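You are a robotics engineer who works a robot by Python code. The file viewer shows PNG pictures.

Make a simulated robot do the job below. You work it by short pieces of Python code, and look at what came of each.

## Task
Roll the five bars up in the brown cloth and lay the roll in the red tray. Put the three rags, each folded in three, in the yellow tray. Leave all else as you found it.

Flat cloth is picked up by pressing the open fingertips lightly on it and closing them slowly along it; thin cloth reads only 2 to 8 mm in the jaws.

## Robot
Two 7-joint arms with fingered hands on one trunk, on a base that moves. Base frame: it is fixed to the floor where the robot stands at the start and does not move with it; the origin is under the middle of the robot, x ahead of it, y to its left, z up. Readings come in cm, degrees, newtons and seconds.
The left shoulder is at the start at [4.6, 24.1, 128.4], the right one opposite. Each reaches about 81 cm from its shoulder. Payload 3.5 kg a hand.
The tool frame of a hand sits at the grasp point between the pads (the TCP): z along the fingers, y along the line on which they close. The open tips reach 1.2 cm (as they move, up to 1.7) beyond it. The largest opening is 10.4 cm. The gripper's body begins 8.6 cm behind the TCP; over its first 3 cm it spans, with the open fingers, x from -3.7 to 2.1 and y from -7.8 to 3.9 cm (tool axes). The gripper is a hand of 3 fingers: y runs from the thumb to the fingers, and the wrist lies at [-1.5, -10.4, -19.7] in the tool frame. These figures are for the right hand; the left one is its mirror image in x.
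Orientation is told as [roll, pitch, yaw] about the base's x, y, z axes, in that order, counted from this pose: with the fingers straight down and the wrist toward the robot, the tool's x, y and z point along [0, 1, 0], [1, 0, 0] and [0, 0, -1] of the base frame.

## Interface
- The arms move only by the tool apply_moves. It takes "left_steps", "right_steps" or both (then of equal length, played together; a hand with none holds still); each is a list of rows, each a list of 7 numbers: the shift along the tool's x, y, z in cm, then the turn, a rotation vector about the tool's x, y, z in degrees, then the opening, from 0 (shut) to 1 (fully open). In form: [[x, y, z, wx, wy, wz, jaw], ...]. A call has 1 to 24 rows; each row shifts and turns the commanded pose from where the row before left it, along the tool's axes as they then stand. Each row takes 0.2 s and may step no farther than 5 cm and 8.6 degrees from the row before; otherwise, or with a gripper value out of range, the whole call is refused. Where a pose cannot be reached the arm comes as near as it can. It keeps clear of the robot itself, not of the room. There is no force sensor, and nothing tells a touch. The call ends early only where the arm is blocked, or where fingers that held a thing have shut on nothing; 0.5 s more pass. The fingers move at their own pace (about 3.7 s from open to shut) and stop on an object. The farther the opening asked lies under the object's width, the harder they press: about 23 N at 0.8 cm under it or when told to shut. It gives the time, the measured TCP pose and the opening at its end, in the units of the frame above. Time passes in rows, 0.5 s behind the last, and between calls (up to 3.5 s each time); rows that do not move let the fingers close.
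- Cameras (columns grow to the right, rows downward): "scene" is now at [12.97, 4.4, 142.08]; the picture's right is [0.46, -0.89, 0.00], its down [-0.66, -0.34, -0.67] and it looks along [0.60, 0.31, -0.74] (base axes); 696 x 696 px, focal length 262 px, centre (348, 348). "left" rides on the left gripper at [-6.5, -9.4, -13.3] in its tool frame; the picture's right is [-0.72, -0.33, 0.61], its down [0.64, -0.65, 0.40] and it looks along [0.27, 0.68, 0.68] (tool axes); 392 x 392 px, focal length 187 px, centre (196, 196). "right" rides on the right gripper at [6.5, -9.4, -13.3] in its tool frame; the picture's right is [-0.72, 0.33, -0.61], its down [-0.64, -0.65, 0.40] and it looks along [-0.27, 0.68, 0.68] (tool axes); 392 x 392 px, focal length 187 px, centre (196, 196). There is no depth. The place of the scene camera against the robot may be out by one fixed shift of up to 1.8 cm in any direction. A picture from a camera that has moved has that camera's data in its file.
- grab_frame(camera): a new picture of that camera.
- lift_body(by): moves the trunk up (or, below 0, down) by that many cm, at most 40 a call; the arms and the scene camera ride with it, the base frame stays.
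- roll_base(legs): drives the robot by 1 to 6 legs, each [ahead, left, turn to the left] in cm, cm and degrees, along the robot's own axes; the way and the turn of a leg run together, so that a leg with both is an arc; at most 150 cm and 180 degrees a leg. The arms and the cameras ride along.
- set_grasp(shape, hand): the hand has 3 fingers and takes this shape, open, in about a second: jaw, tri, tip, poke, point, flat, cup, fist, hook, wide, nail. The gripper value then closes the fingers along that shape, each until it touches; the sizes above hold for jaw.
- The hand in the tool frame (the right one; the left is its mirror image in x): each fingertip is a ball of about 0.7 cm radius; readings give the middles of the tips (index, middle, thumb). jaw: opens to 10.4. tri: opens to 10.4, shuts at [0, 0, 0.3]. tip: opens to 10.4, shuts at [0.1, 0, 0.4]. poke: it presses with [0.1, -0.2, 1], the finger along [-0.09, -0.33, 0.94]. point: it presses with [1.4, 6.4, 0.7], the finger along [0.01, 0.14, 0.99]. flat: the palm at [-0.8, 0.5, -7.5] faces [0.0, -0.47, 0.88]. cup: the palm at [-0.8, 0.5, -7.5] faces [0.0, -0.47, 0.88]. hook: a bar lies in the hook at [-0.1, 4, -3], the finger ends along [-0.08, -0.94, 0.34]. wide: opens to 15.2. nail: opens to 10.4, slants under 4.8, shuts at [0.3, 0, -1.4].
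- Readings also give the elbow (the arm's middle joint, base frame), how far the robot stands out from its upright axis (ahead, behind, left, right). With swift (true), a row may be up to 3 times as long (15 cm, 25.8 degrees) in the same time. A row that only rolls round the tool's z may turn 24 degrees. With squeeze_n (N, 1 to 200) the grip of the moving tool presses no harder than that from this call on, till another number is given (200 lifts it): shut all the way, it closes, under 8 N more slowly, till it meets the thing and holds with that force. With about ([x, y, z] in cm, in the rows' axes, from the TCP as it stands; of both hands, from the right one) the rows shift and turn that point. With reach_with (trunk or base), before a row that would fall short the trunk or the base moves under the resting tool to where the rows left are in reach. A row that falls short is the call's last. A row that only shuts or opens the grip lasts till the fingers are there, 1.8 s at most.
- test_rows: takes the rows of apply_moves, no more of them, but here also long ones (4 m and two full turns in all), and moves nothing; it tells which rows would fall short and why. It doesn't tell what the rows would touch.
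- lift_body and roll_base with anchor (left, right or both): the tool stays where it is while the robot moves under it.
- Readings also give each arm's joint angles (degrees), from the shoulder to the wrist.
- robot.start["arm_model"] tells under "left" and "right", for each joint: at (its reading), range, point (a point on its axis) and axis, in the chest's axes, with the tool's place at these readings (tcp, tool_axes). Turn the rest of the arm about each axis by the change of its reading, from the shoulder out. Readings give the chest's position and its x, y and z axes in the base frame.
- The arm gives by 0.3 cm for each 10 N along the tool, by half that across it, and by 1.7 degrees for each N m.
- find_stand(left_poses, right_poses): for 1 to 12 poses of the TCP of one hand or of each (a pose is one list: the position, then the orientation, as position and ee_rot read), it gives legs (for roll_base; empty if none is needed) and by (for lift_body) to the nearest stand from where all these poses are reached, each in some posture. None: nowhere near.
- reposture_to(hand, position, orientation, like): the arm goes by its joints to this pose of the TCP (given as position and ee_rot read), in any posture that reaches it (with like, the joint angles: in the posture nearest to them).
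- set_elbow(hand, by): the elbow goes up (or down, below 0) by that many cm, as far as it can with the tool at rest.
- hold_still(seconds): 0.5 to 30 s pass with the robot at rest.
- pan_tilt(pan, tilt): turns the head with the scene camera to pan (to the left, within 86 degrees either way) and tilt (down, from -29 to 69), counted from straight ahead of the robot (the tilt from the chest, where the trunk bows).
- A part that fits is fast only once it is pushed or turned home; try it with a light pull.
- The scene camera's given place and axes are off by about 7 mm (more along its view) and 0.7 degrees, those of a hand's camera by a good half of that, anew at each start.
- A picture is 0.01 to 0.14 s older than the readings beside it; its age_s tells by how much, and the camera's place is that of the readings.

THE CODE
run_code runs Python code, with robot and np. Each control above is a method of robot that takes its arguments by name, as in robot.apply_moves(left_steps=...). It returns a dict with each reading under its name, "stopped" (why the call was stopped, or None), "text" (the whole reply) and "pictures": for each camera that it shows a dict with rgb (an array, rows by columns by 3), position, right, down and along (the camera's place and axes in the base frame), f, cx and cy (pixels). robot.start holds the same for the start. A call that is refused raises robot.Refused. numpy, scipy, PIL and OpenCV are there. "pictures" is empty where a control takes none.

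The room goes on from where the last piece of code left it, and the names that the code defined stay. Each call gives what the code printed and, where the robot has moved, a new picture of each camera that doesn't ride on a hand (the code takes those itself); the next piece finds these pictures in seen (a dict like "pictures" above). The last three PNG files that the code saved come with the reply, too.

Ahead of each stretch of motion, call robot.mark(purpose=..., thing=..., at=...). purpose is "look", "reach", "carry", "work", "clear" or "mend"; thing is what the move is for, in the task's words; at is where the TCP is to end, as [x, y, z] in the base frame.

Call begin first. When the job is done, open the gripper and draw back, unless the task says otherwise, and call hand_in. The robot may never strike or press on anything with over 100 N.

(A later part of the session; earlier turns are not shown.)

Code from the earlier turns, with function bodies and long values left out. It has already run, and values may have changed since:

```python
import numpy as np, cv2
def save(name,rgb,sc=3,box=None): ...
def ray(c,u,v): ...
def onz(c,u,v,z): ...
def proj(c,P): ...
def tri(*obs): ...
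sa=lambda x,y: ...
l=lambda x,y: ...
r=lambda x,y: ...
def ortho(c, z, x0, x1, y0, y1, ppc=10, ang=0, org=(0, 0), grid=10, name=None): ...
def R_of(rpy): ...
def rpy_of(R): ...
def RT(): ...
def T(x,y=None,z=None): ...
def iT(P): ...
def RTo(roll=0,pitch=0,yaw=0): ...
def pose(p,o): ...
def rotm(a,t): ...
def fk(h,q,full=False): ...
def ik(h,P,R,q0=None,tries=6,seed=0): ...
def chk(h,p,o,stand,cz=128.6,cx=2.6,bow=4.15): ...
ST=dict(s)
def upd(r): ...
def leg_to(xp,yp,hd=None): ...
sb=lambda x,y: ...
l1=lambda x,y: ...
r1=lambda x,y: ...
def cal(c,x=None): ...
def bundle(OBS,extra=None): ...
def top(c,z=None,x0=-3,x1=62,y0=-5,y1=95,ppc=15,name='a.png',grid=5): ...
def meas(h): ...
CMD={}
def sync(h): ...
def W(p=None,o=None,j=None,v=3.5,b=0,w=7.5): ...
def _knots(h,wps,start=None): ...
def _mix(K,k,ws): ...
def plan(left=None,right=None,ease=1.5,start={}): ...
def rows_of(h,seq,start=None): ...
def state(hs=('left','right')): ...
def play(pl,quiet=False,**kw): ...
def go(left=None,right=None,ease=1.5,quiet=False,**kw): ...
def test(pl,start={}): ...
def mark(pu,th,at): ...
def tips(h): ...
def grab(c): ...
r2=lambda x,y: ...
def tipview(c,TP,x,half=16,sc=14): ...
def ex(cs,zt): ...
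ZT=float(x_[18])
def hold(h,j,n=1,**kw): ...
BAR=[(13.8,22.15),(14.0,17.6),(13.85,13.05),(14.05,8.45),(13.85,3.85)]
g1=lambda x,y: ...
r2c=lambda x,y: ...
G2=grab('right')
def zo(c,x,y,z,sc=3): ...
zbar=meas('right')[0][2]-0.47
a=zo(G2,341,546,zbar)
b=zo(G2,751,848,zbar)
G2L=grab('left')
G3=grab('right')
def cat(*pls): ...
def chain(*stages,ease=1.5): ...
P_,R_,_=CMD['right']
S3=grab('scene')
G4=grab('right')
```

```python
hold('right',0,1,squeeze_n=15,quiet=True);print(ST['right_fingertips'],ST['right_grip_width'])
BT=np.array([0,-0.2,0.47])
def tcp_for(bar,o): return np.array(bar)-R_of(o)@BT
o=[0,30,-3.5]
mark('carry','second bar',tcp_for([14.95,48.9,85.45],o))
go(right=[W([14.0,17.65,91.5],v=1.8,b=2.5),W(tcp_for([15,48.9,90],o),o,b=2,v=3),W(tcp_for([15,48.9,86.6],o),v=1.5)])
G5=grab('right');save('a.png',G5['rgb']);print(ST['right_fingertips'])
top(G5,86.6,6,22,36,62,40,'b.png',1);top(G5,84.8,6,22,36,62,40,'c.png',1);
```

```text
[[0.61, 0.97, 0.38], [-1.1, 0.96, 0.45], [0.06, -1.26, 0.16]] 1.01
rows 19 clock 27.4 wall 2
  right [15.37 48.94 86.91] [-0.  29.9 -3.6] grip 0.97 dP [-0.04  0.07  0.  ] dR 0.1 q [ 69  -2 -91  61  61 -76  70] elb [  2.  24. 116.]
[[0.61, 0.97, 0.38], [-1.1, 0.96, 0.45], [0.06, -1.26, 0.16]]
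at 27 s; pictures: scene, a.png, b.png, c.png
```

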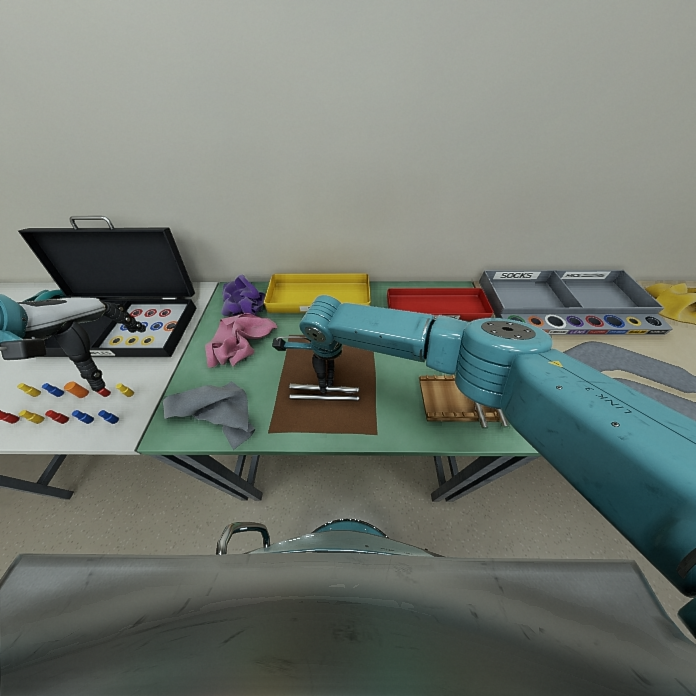

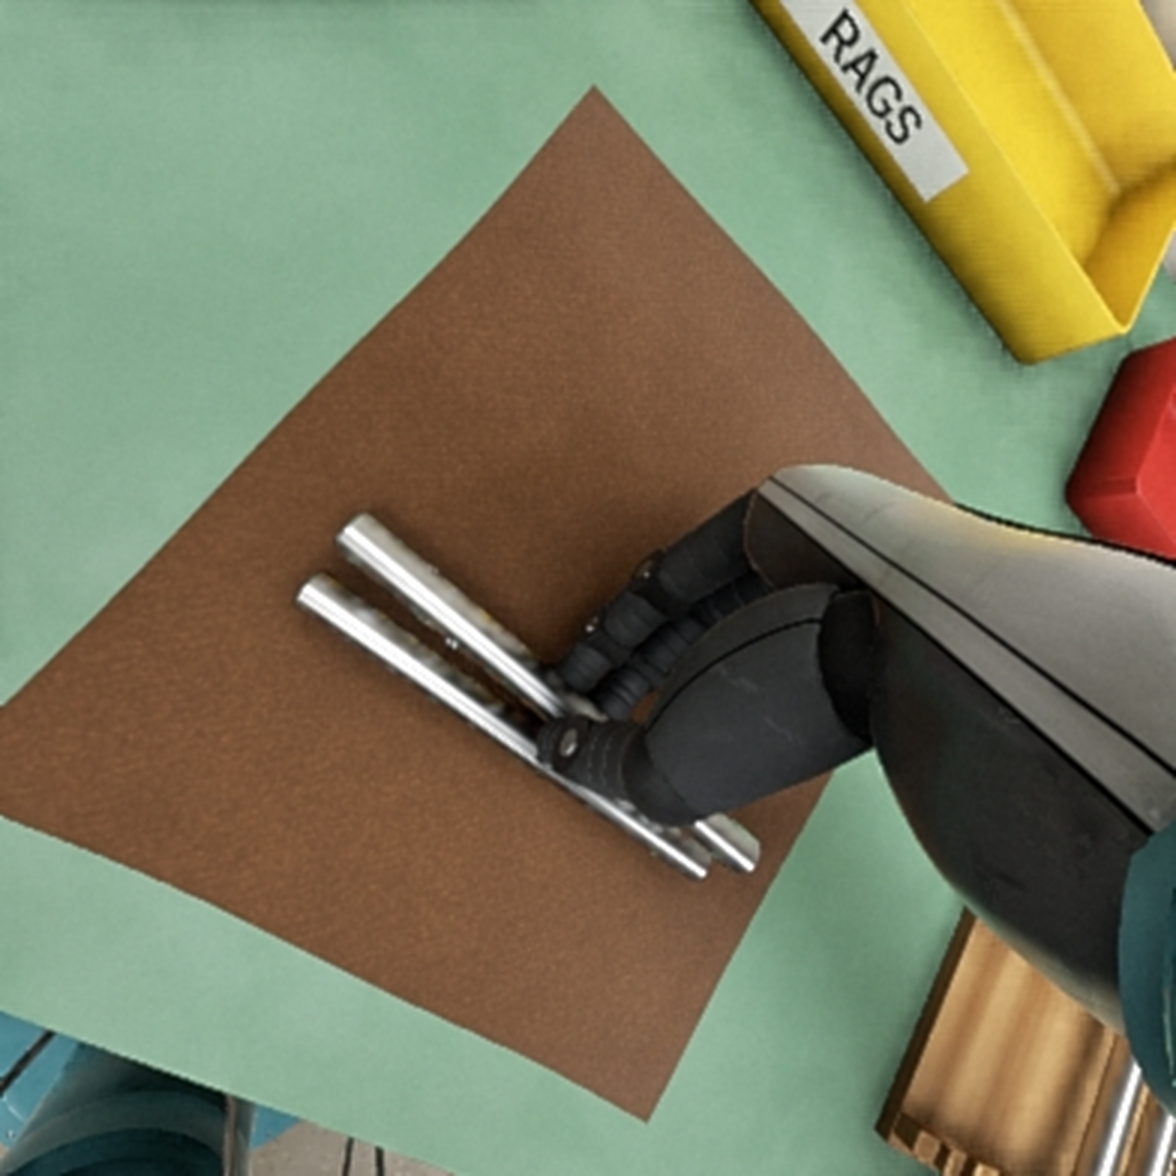

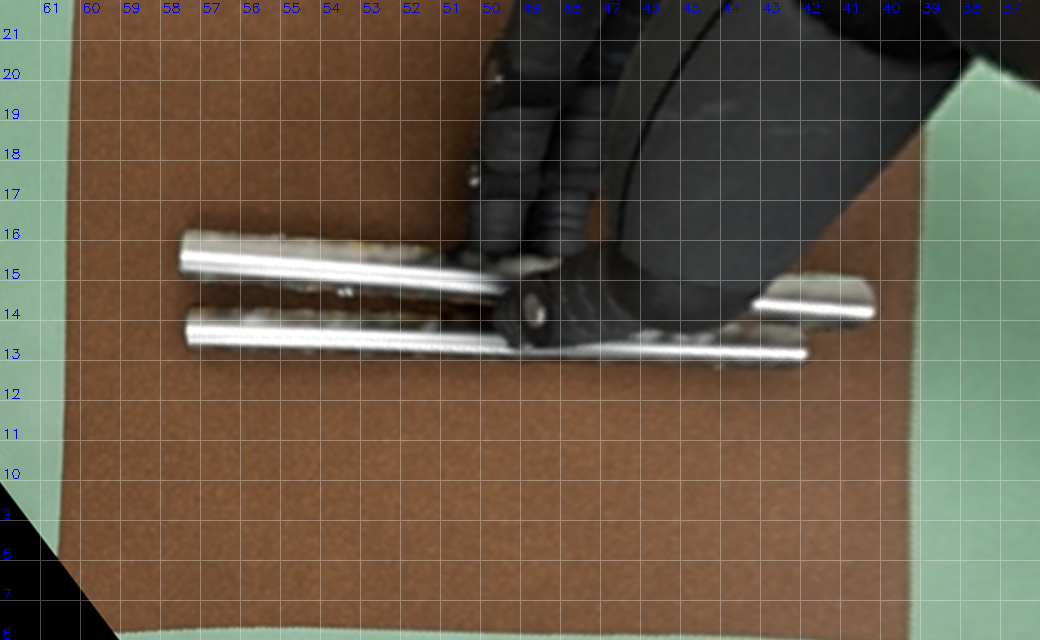

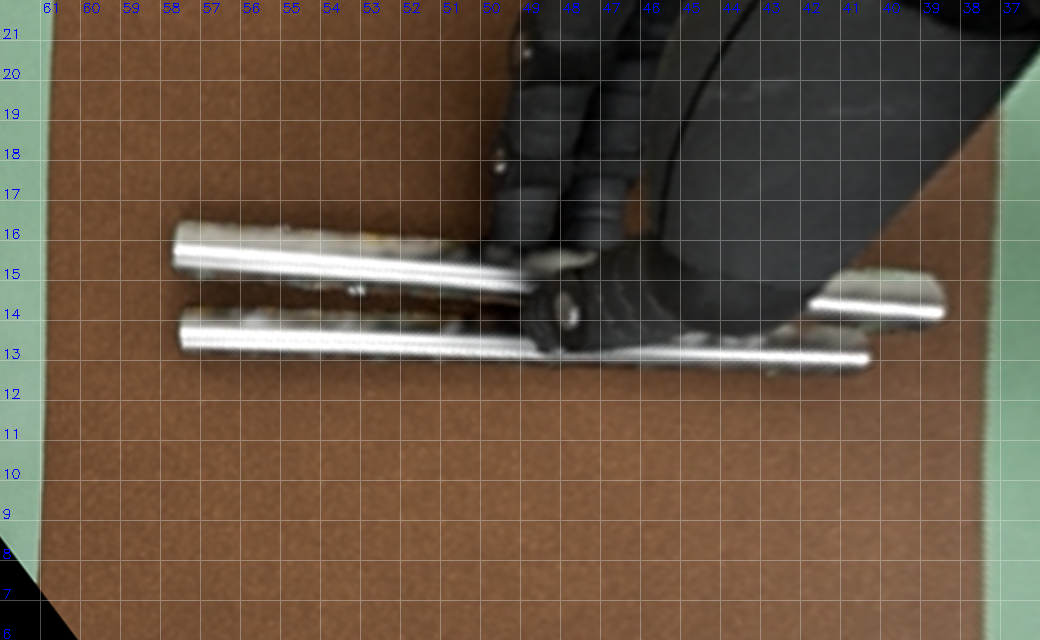

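```python
o=[0,30,-1.25]
go(right=[W(tcp_for([14.78,48.9,85.4],o),o,v=0.6)]);print(ST['right_fingertips'])
P_,R_,_=CMD['right']
mark('clear','second bar',P_+[0,0,2])
play({'right':[(P_+[0,0,.1],R_,1.9)]+[(P_+[0,0,.2],R_,1.9)]*3})
G6=grab('right');save('a.png',G6['rgb']);print(ST['right_fingertips']);top(G6,84.8,6,22,36,62,40,'c.png',1);
```

```text
rows 4 clock 28.6 wall 1
  right [15.17 48.88 85.76] [ 0.  29.8 -1.3] grip 0.97 dP [-0.02 -0.01  0.05] dR 0.2 q [ 68  -3 -91  59  60 -74  68] elb [  2.  24. 115.]
[[0.61, 0.97, 0.38], [-1.1, 0.96, 0.45], [0.06, -1.26, 0.16]]
rows 4 clock 29.8 wall 2
  right [15.18 48.9  85.97] [ 0.  29.8 -1.3] grip 1.99 dP [-0.01  0.01  0.06] dR 0.2 q [ 68  -3 -91  59  60 -75  68] elb [  2.  24. 115.]
[[0.6, 1.65, 0.4], [-1.14, 1.55, 0.42], [0.0, -1.75, 0.21]]
at 30 s; pictures: scene, a.png, c.png
```

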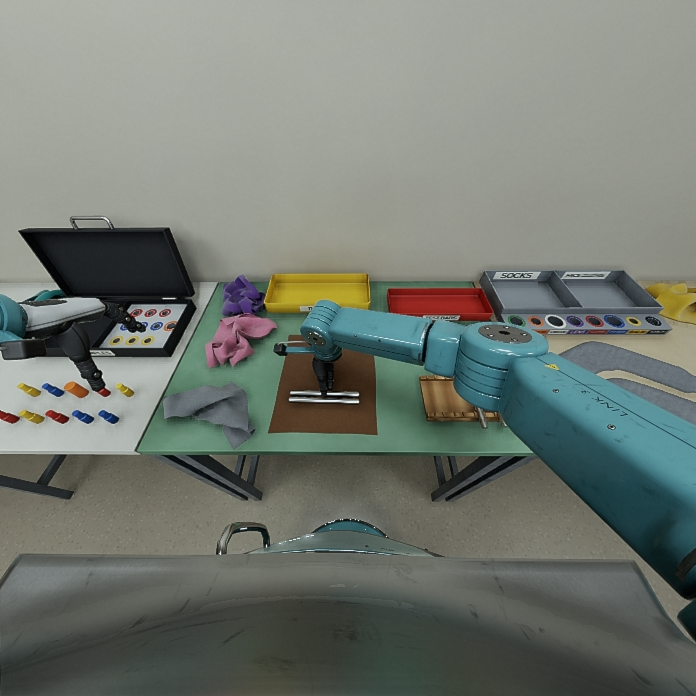

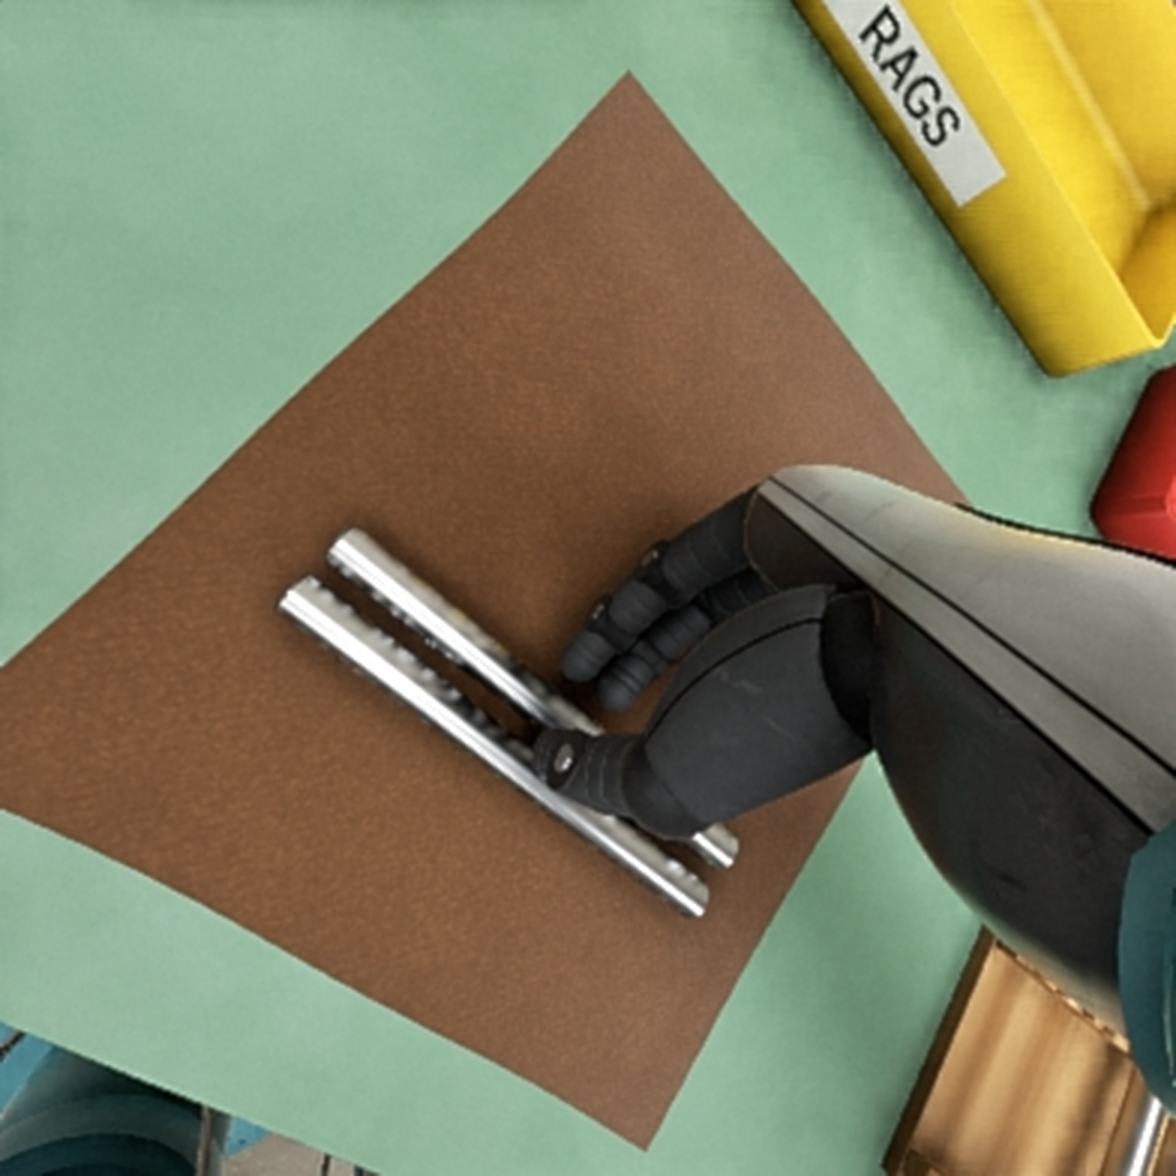

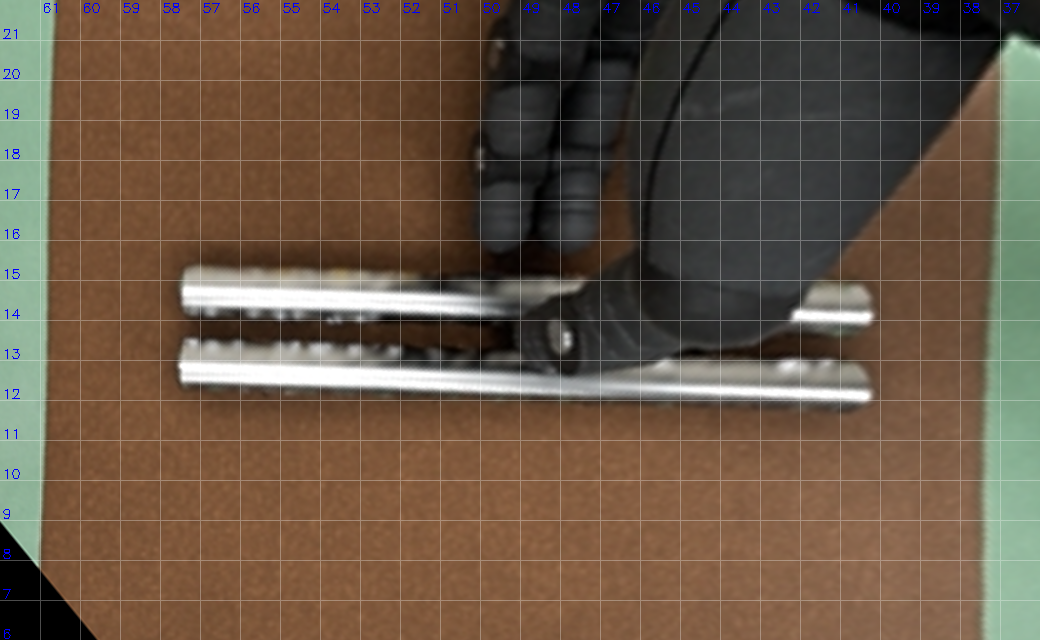

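```python
G7=grab('right');d=np.abs(G7['rgb'].astype(int)-G6['rgb']).mean(2);print((cv2.blur(d,(3,3))>25).sum())
top(G7,84.8,6,22,36,62,40,'c.png',1);
```

```text
152
at 30 s; pictures: c.png
```

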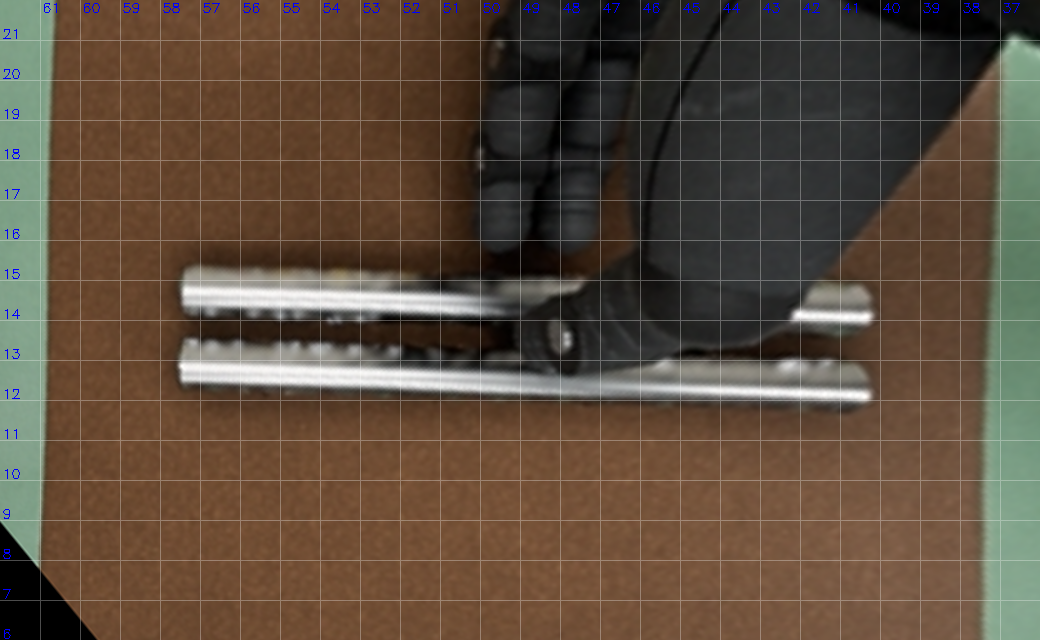

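```python
def fetch(i,name,target,o,up=91):
    P_=CMD['right'][0]
    mark('reach',name,[*BAR[i],86.95])
    go(right=[W([P_[0]+.5,P_[1],up],j=max(2.2,CMD['right'][2]),v=2,b=3),W([BAR[i][0],BAR[i][1]+.05,92],[0,0,90],3.0,b=2,v=3.5),W([BAR[i][0],BAR[i][1]+.05,86.95],v=1.5)],quiet=True)
    Sx=grab('scene');Gx=grab('right')
    hold('right',0,1,squeeze_n=15,quiet=True);print(ST['right_fingertips'],ST['right_grip_width'])
    assert ST['right_grip_width']>.5
    mark('carry',name,tcp_for(target,o))
    go(right=[W([BAR[i][0],BAR[i][1]+.05,91.5],v=1.8,b=2.5),W(tcp_for([target[0],target[1],max(90,target[2]+4)],o),o,b=2,v=3),W(tcp_for([target[0],target[1],target[2]+1.2],o),v=1.5)])
    G=grab('right');print(ST['right_fingertips'])
    return Sx,Gx,G
Sx,Gx,G5=fetch(2,'third bar',[16.0,48.9,85.4],[0,30,-1.5])
save('a.png',Gx['rgb']);top(G5,86.6,6,22,36,62,40,'b.png',1);top(G5,84.8,6,22,36,62,40,'c.png',1);
```

```text
[[0.55, 0.87, 0.39], [-1.1, 0.88, 0.35], [0.05, -1.33, 0.2]] 0.86
STOPPED stopped in row 8 (right hand): the held thing left the tool; the commanded pose is now the measured one
clock: 38.2
left_position: [40.47, 80.78, 108.6]
left_ee_rot: [0.0, 0.0, 17.1]
left_grip_width: 10.37
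left_shape: jaw
left_fingertips: [[-0.61, 5.78, 0.29], [1.08, 5.9, 0.39], [0.0, -5.9, 0.19]]
left_joint angles: [-6.6, 71.0, 20.9, 135.1, 60.7, -80.0, 36.6]
left_elbow: [4.5, 86.2, 119.3]
right_position: [62.24, 30.29, 91.21]
right_ee_rot: [6.0, 10.5, 75.2]
right_grip_width: 0.0
right_shape: jaw
right_fingertips: [[0.5, 0.28, 0.36], [-1.12, 0.05, 0.27], [-0.16, -0.52, 0.18]]
right_joint angles: [72.2, 48.1, -90.7, 98.1, 82.2, -49.7, -7.8]
right_elbow: [52.0, -1.2, 120.1]
right joints allow a t
  right [14.79 26.18 91.21] [ 6.  10.5 57.9] grip 0.0 dP [ -1.62 -22.71   4.3 ] dR 60.5 q [ 72  48 -91  98  82 -50  -8] elb [ -4.  -1. 120.]
Traceback (most recent call last):
  File "code24", line 13, in <module>
    Sx,Gx,G5=fetch(2,'third bar',[16.0,48.9,85.4],[0,30,-1.5])
             ~~~~~^^^^^^^^^^^^^^^^^^^^^^^^^^^^^^^^^^^^^^^^^^^^
  File "code24", line 10, in fetch
    go(right=[W([BAR[i][0],BAR[i][1]+.05,91.5],v=1.8,b=2.5),W(tcp_for([target[0],target[1],max(90,target[2]+4)],o),o,b=2,v=3),W(tcp_for([target[0],target[1],target[2]+1.2],o),v=1.5)])
    ~~^^^^^^^^^^^^^^^^^^^^^^^^^^^^^^^^^^^^^^^^^^^^^^^^^^^^^^^^^^^^^^^^^^^^^^^^^^^^^^^^^^^^^^^^^^^^^^^^^^^^^^^^^^^^^^^^^^^^^^^^^^^^^^^^^^^^^^^^^^^^^^^^^^^^^^^^^^^^^^^^^^^^^^^^^^^^^^^^^
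  File "code11", line 65, in go
    def go(left=None,right=None,ease=1.5,quiet=False,**kw): return play(plan(left,right,ease),quiet,**kw)
                                                                   ~~~~^^^^^^^^^^^^^^^^^^^^^^^^^^^^^^^^^^
  File "code11", line 62, in play
    raise RuntimeError('stopped')
RuntimeError: stopped
at 38 s; pictures: scene
```

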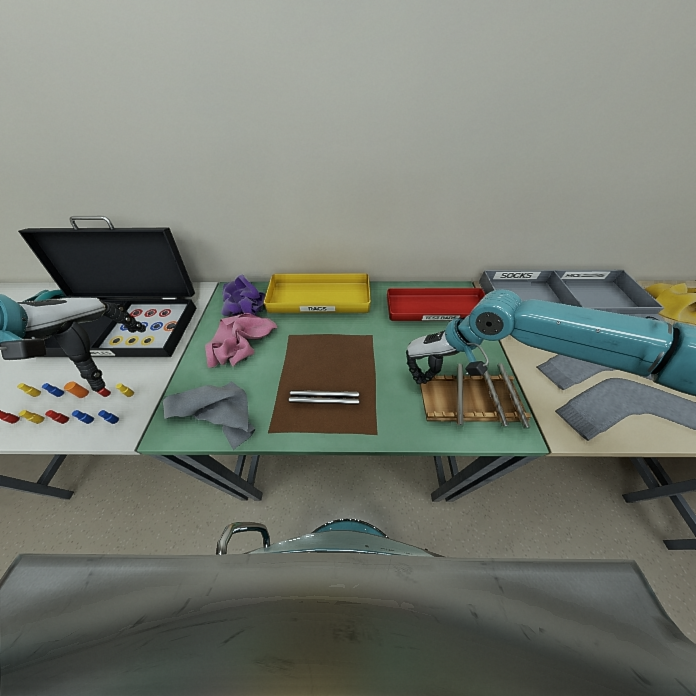

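```python
S4=grab('scene');G8=grab('right');save('a.png',G8['rgb']);top(G8,87,0,28,-2,30,30,'b.png',1);top(S4,87,0,28,-2,30,30,'c.png',1);print(ST['clock'])
```

```text
38.2
at 38 s; pictures: a.png, b.png, c.png
```

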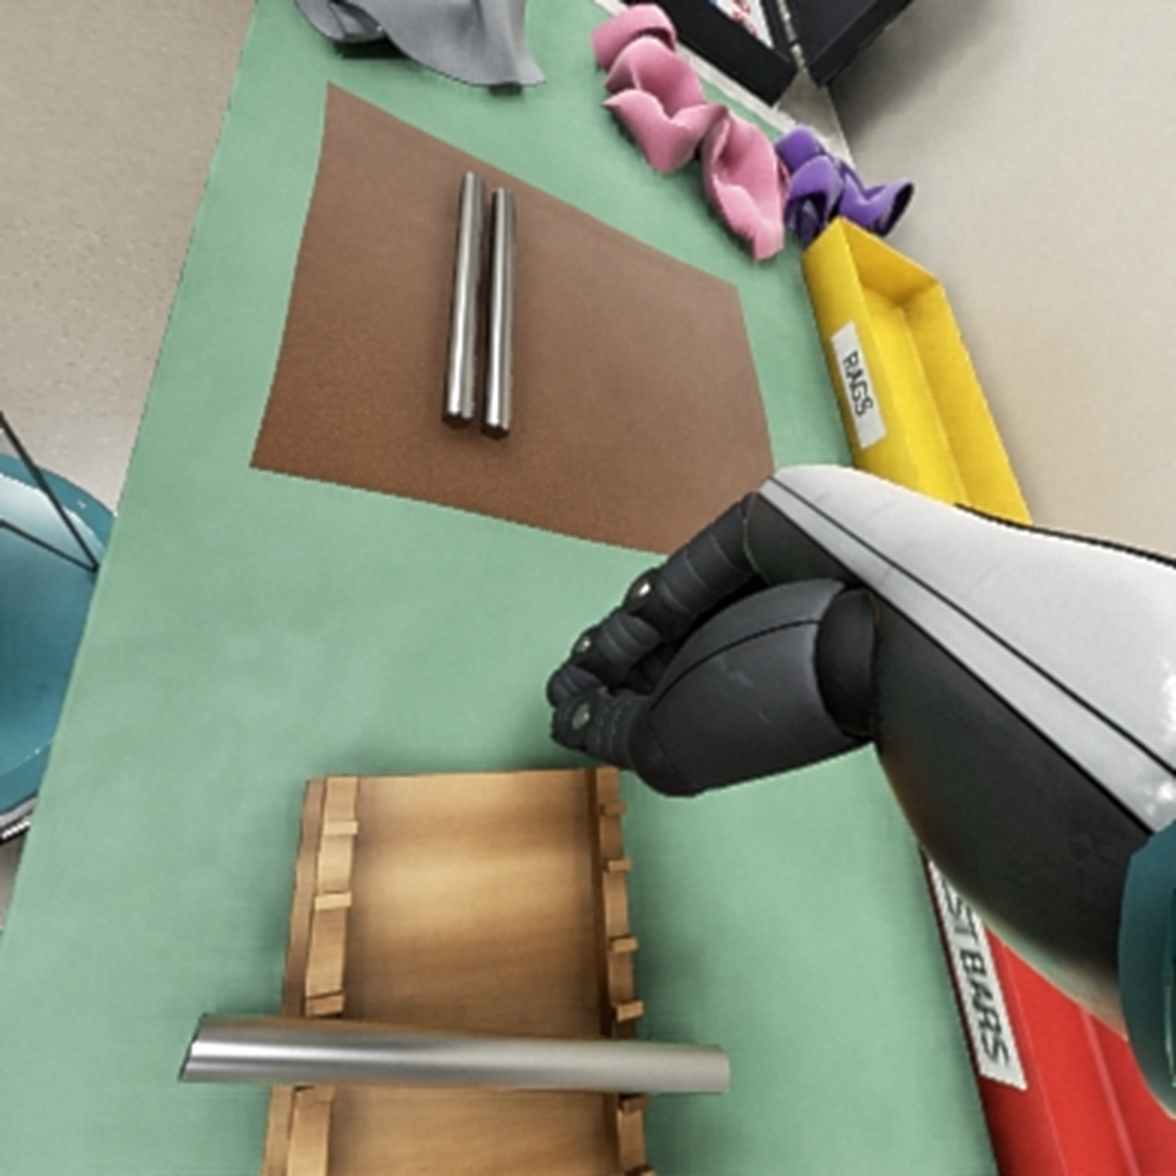

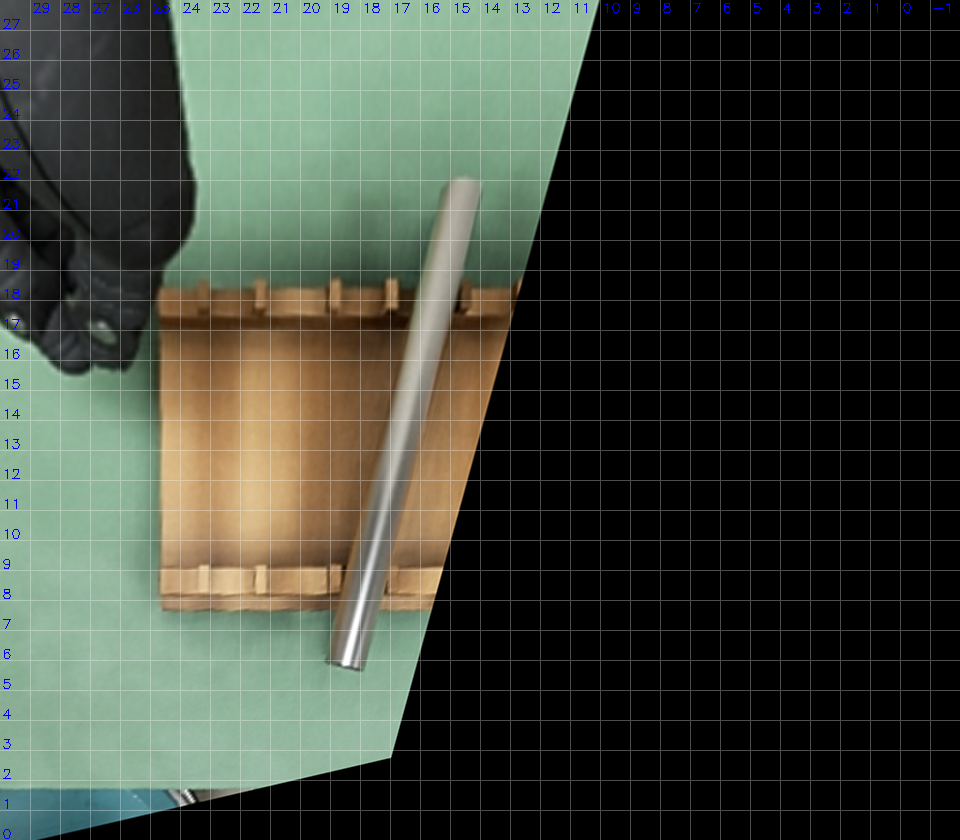

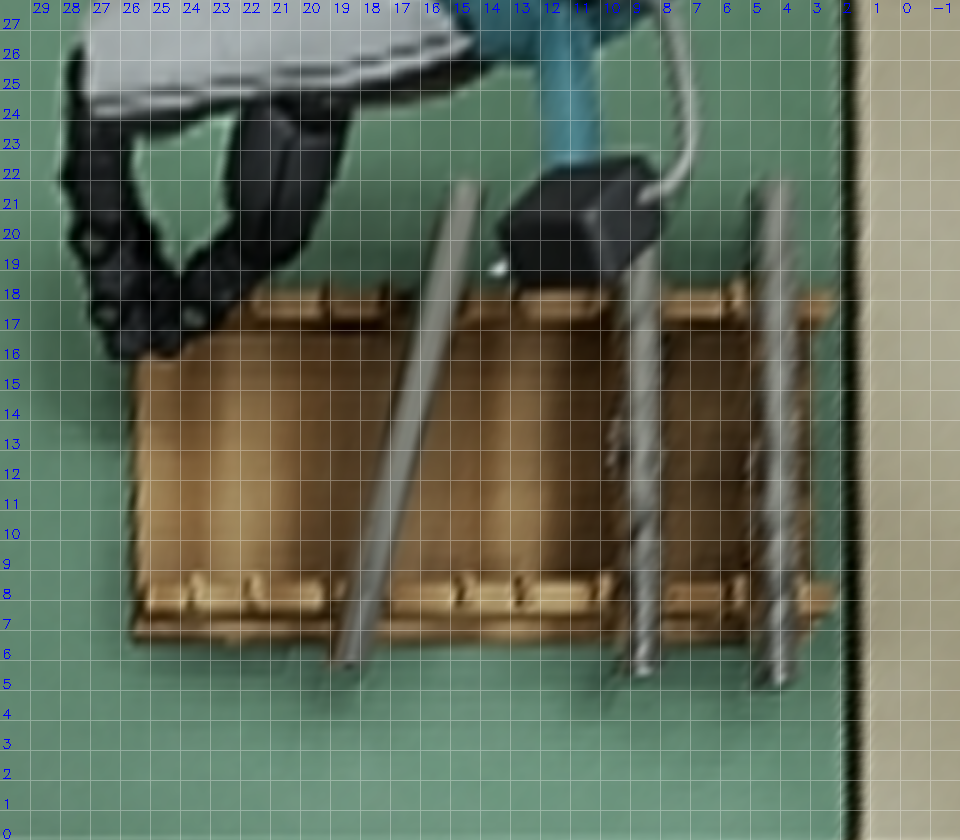

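```python
a=zo(G8,196,1048,86.45);b=zo(G8,724,1069,86.45);print(a,b,np.linalg.norm(a-b))
cb=(a+b)/2;yw=90+np.degrees(np.arctan2(b[1]-a[1],b[0]-a[0]));print(cb,yw)
mark('mend','third bar',[cb[0],cb[1],86.55])
CMD['right'][2]=0
go(right=[W([cb[0]-.1,cb[1]+.05,91],[0,0,yw],3.0,b=2,v=2),W([cb[0]-.1,cb[1]+.05,86.55],v=1.5)])
G9=grab('right');save('a.png',G9['rgb']);top(G9,86.45,2,26,4,28,35,'b.png',1);
```

```text
[ 5.87 18.33 86.45] [22.27 14.31 86.45] 16.885508579844434
[14.07 16.32 86.45] 76.22710787262032
rows 10 clock 40.7 wall 1
  right [13.99 16.42 86.53] [ 0.1  0.1 76.1] grip 3.0 dP [ 0.02  0.05 -0.02] dR 0.2 q [ 58  59 -82  87 109 -45 -67] elb [-10.  -5. 118.]
at 41 s; pictures: scene, a.png, b.png
```

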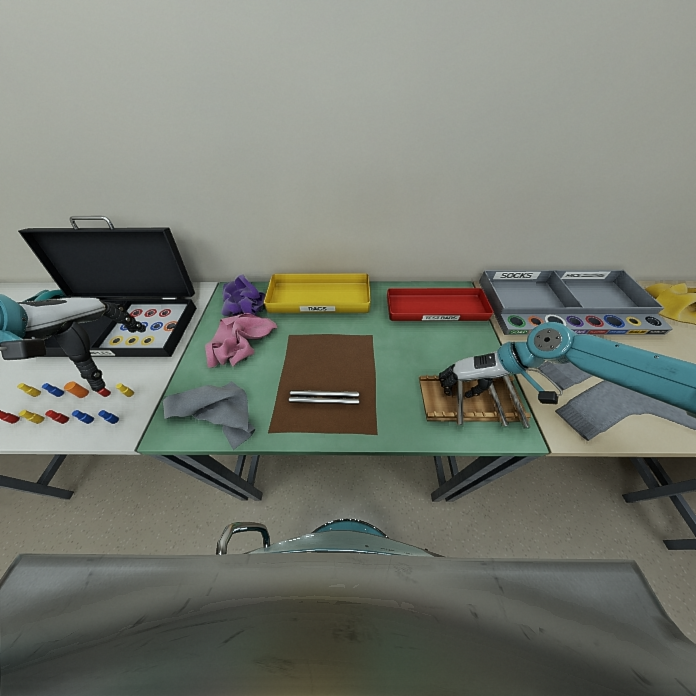

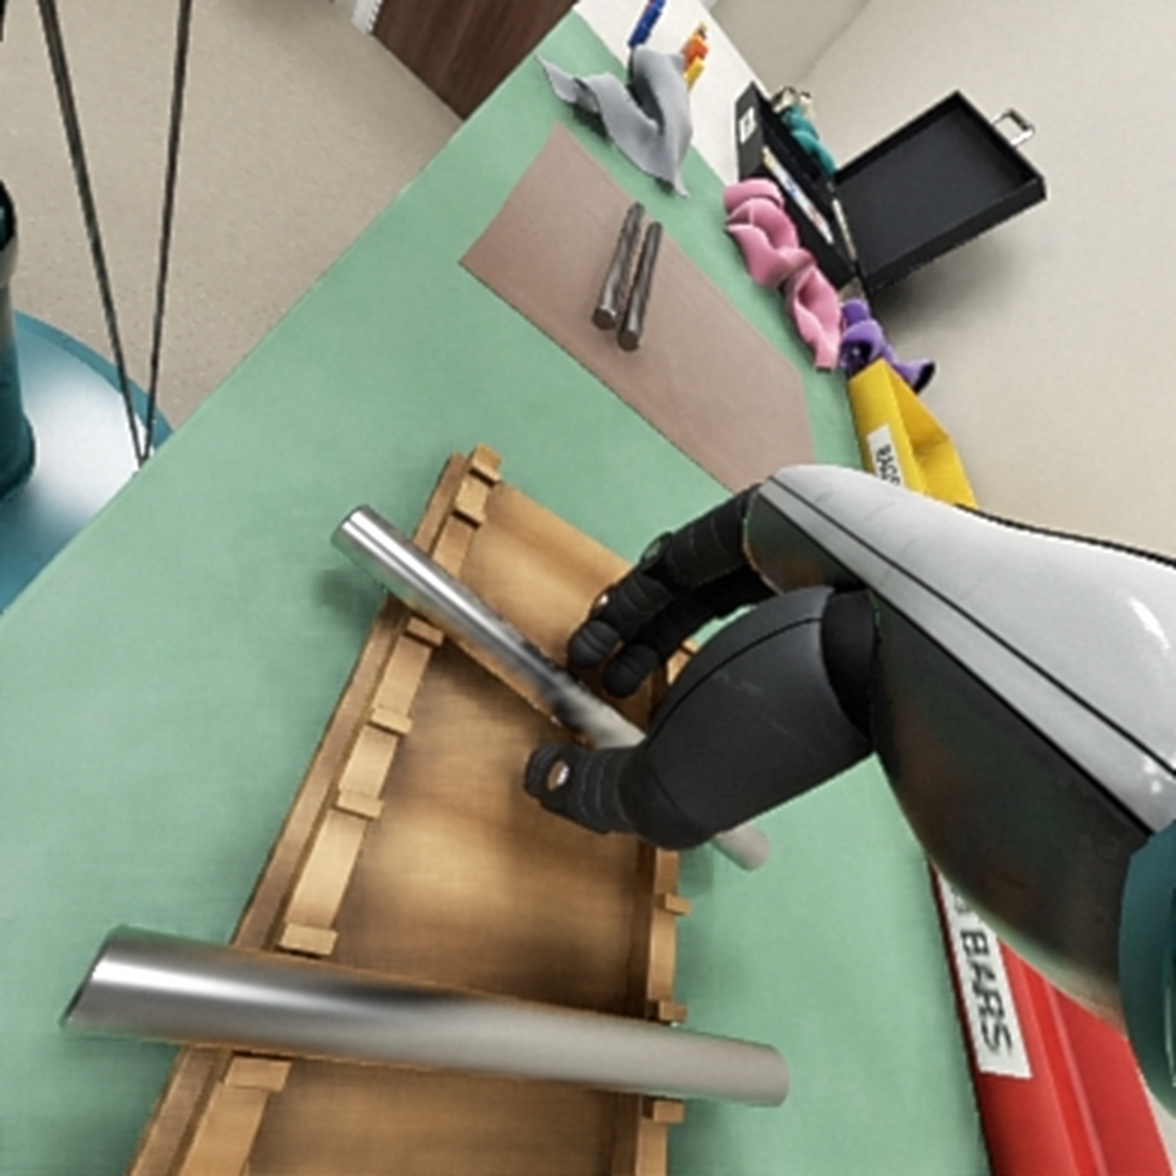

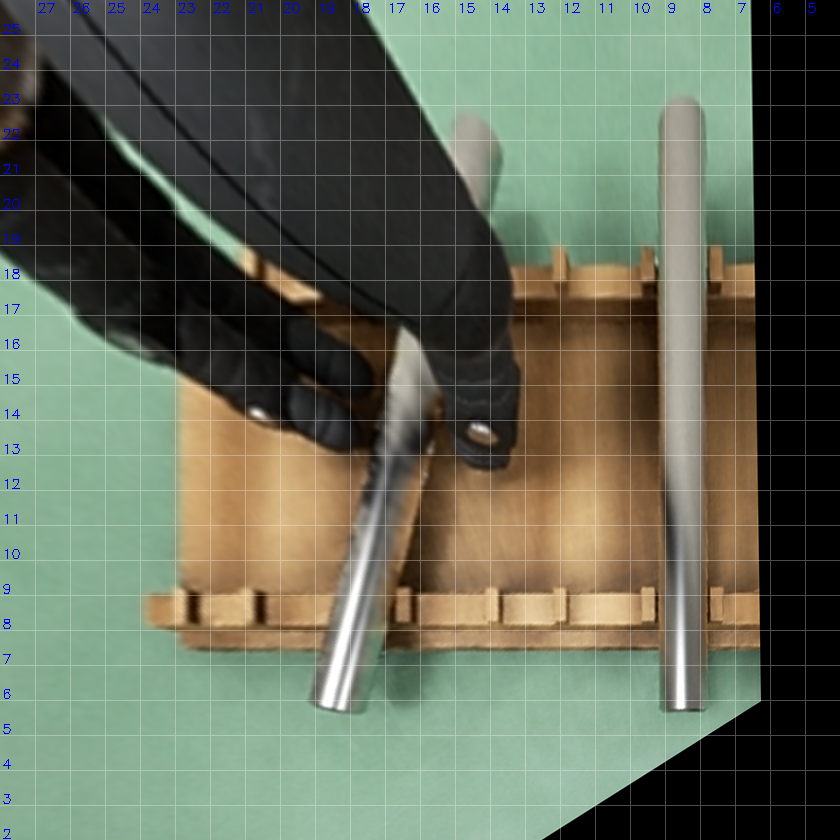

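```python
hold('right',0,1,squeeze_n=15,quiet=True);print(ST['right_fingertips'],ST['right_grip_width'])
BT=np.array([0,-0.15,0.15])
def carry(name,target,o,hov=1.2):
    P_=CMD['right'][0]
    mark('carry',name,tcp_for(target,o))
    go(right=[W([P_[0],P_[1],91.5],v=1.4,b=2.5),W(tcp_for([target[0],target[1],max(90,target[2]+4)],o),o,b=2,v=2.8,w=6.5),W(tcp_for([target[0],target[1],target[2]+hov],o),v=1.5)],ease=2)
    print(ST['right_fingertips']);return grab('right')
G5=carry('third bar',[16.5,48.9,85.3],[0,25,-1.5],1.3)
save('a.png',G5['rgb']);top(G5,86.6,6,22,36,62,40,'b.png',1);top(G5,84.75,6,22,36,62,40,'c.png',1);
```

```text
[[0.63, 0.89, 0.39], [-1.01, 0.81, 0.38], [0.09, -1.31, 0.16]] 0.94
rows 20 clock 46.9 wall 2
  right [16.66 48.89 86.67] [-0.2 24.9 -1.3] grip 0.94 dP [-0.04 -0.01 -0.  ] dR 0.4 q [ 68  -2 -90  62  54 -75  70] elb [  2.  24. 115.]
[[0.63, 0.89, 0.39], [-1.01, 0.81, 0.38], [0.09, -1.31, 0.16]]
at 47 s; pictures: scene, a.png, b.png, c.png
```

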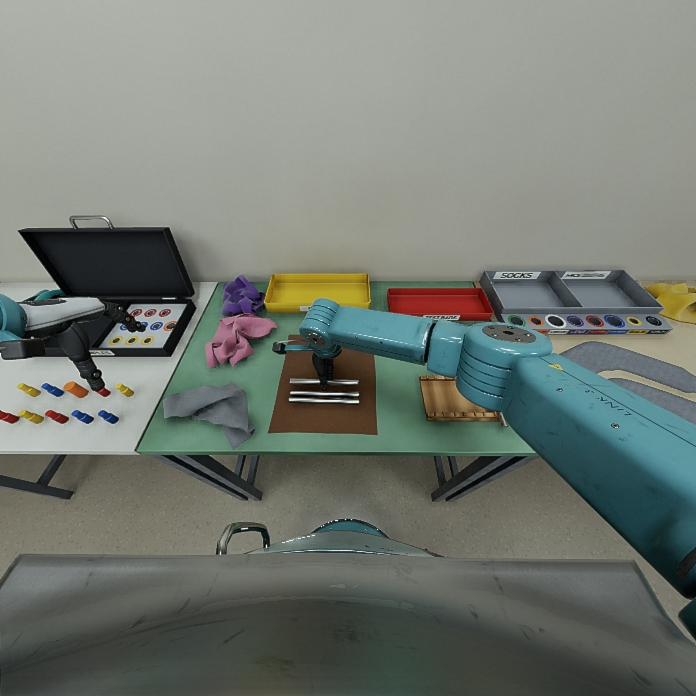

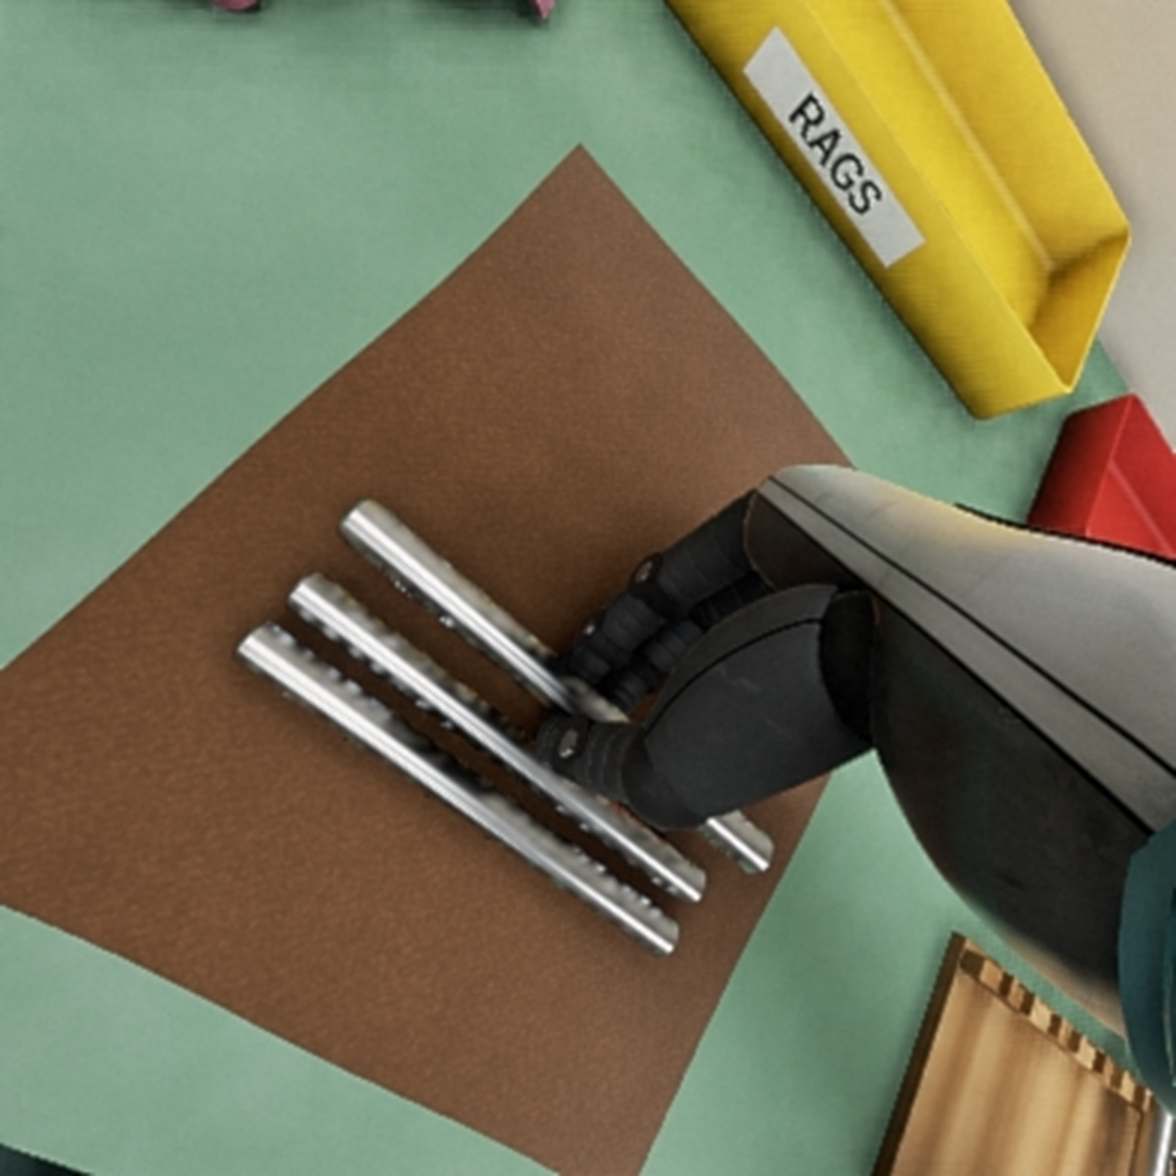

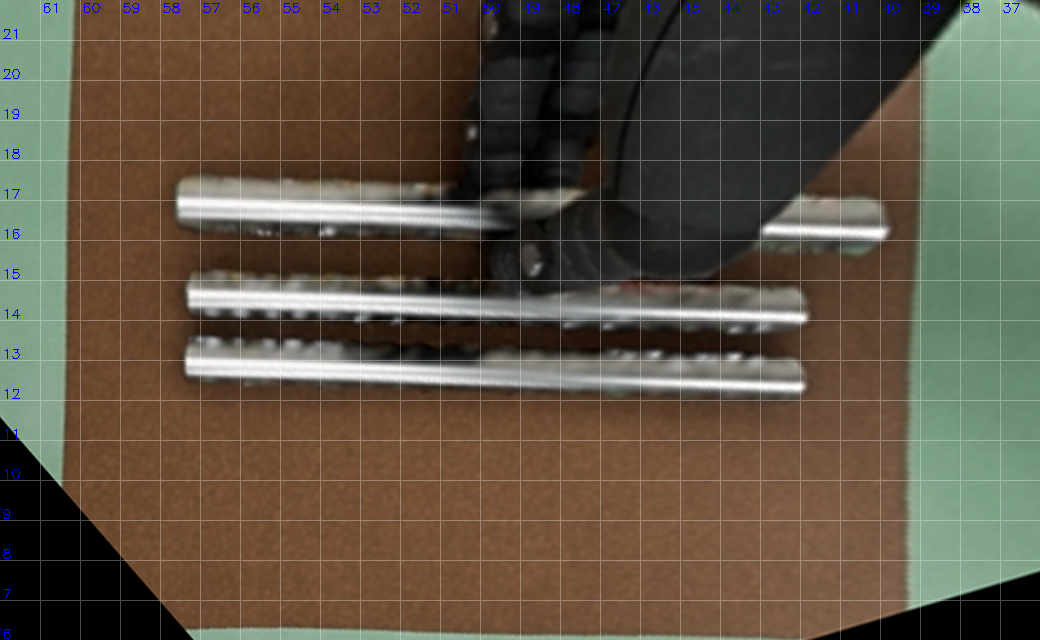

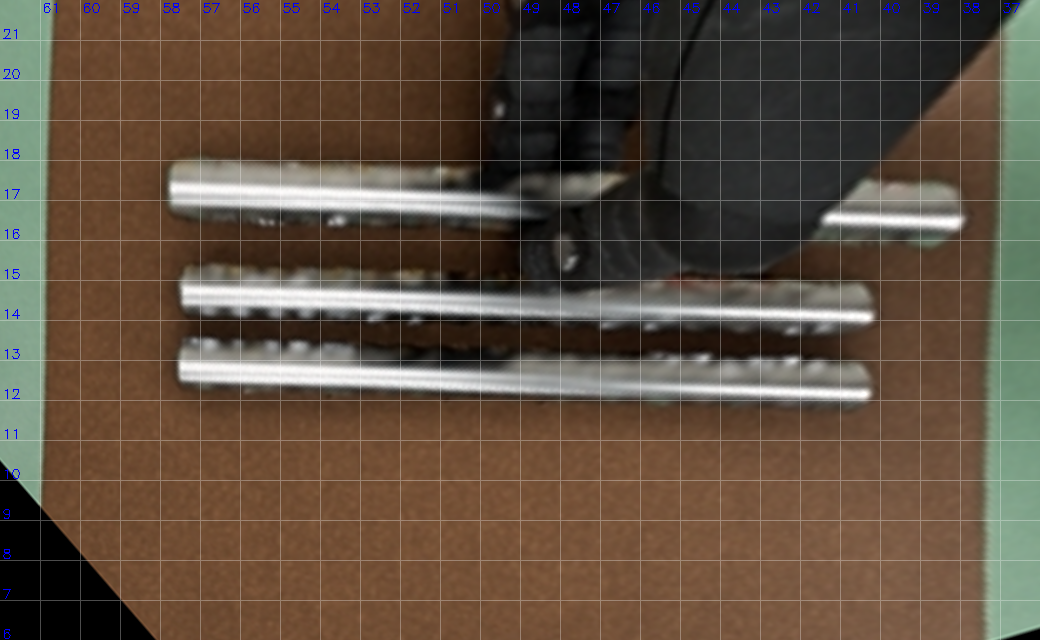

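```python
go(right=[W([16.6,48.95,85.5],v=0.6)])
P_,R_,_=CMD['right']
mark('clear','third bar',P_+[0,0,2])
play({'right':[(P_+[0,0,.1],R_,1.9)]+[(P_+[0,0,.2],R_,1.9)]*2},quiet=True)
mark('reach','the three bars on the cloth',[14.6,48.9,85.5])
go(right=[W([16.3,48.9,87.2],[0,15,-1.6],2.6,v=1,b=.8),W([14.7,48.9,87.0],[0,0,-1.6],6.2,v=1)])
G6=grab('right');save('a.png',G6['rgb']);print(ST['right_fingertips']);top(G6,84.75,6,22,36,62,40,'c.png',1);
```

```text
rows 4 clock 47.9 wall 1
  right [16.71 48.99 85.72] [-0.1 24.8 -1.3] grip 0.94 dP [0.11 0.04 0.22] dR 0.3 q [ 67  -3 -90  60  54 -74  69] elb [  2.  24. 115.]
rows 10 clock 52.3 wall 2
  right [14.73 48.93 87.04] [ 0.2  0.  -1.6] grip 6.01 dP [0.03 0.03 0.04] dR 0.2 q [  67    3 -101   88   25  -81   99] elb [  2.  21. 114.]
[[0.57, 3.6, 0.39], [-1.05, 3.8, 0.35], [0.0, -3.91, 0.33]]
at 52 s; pictures: scene, a.png, c.png
```

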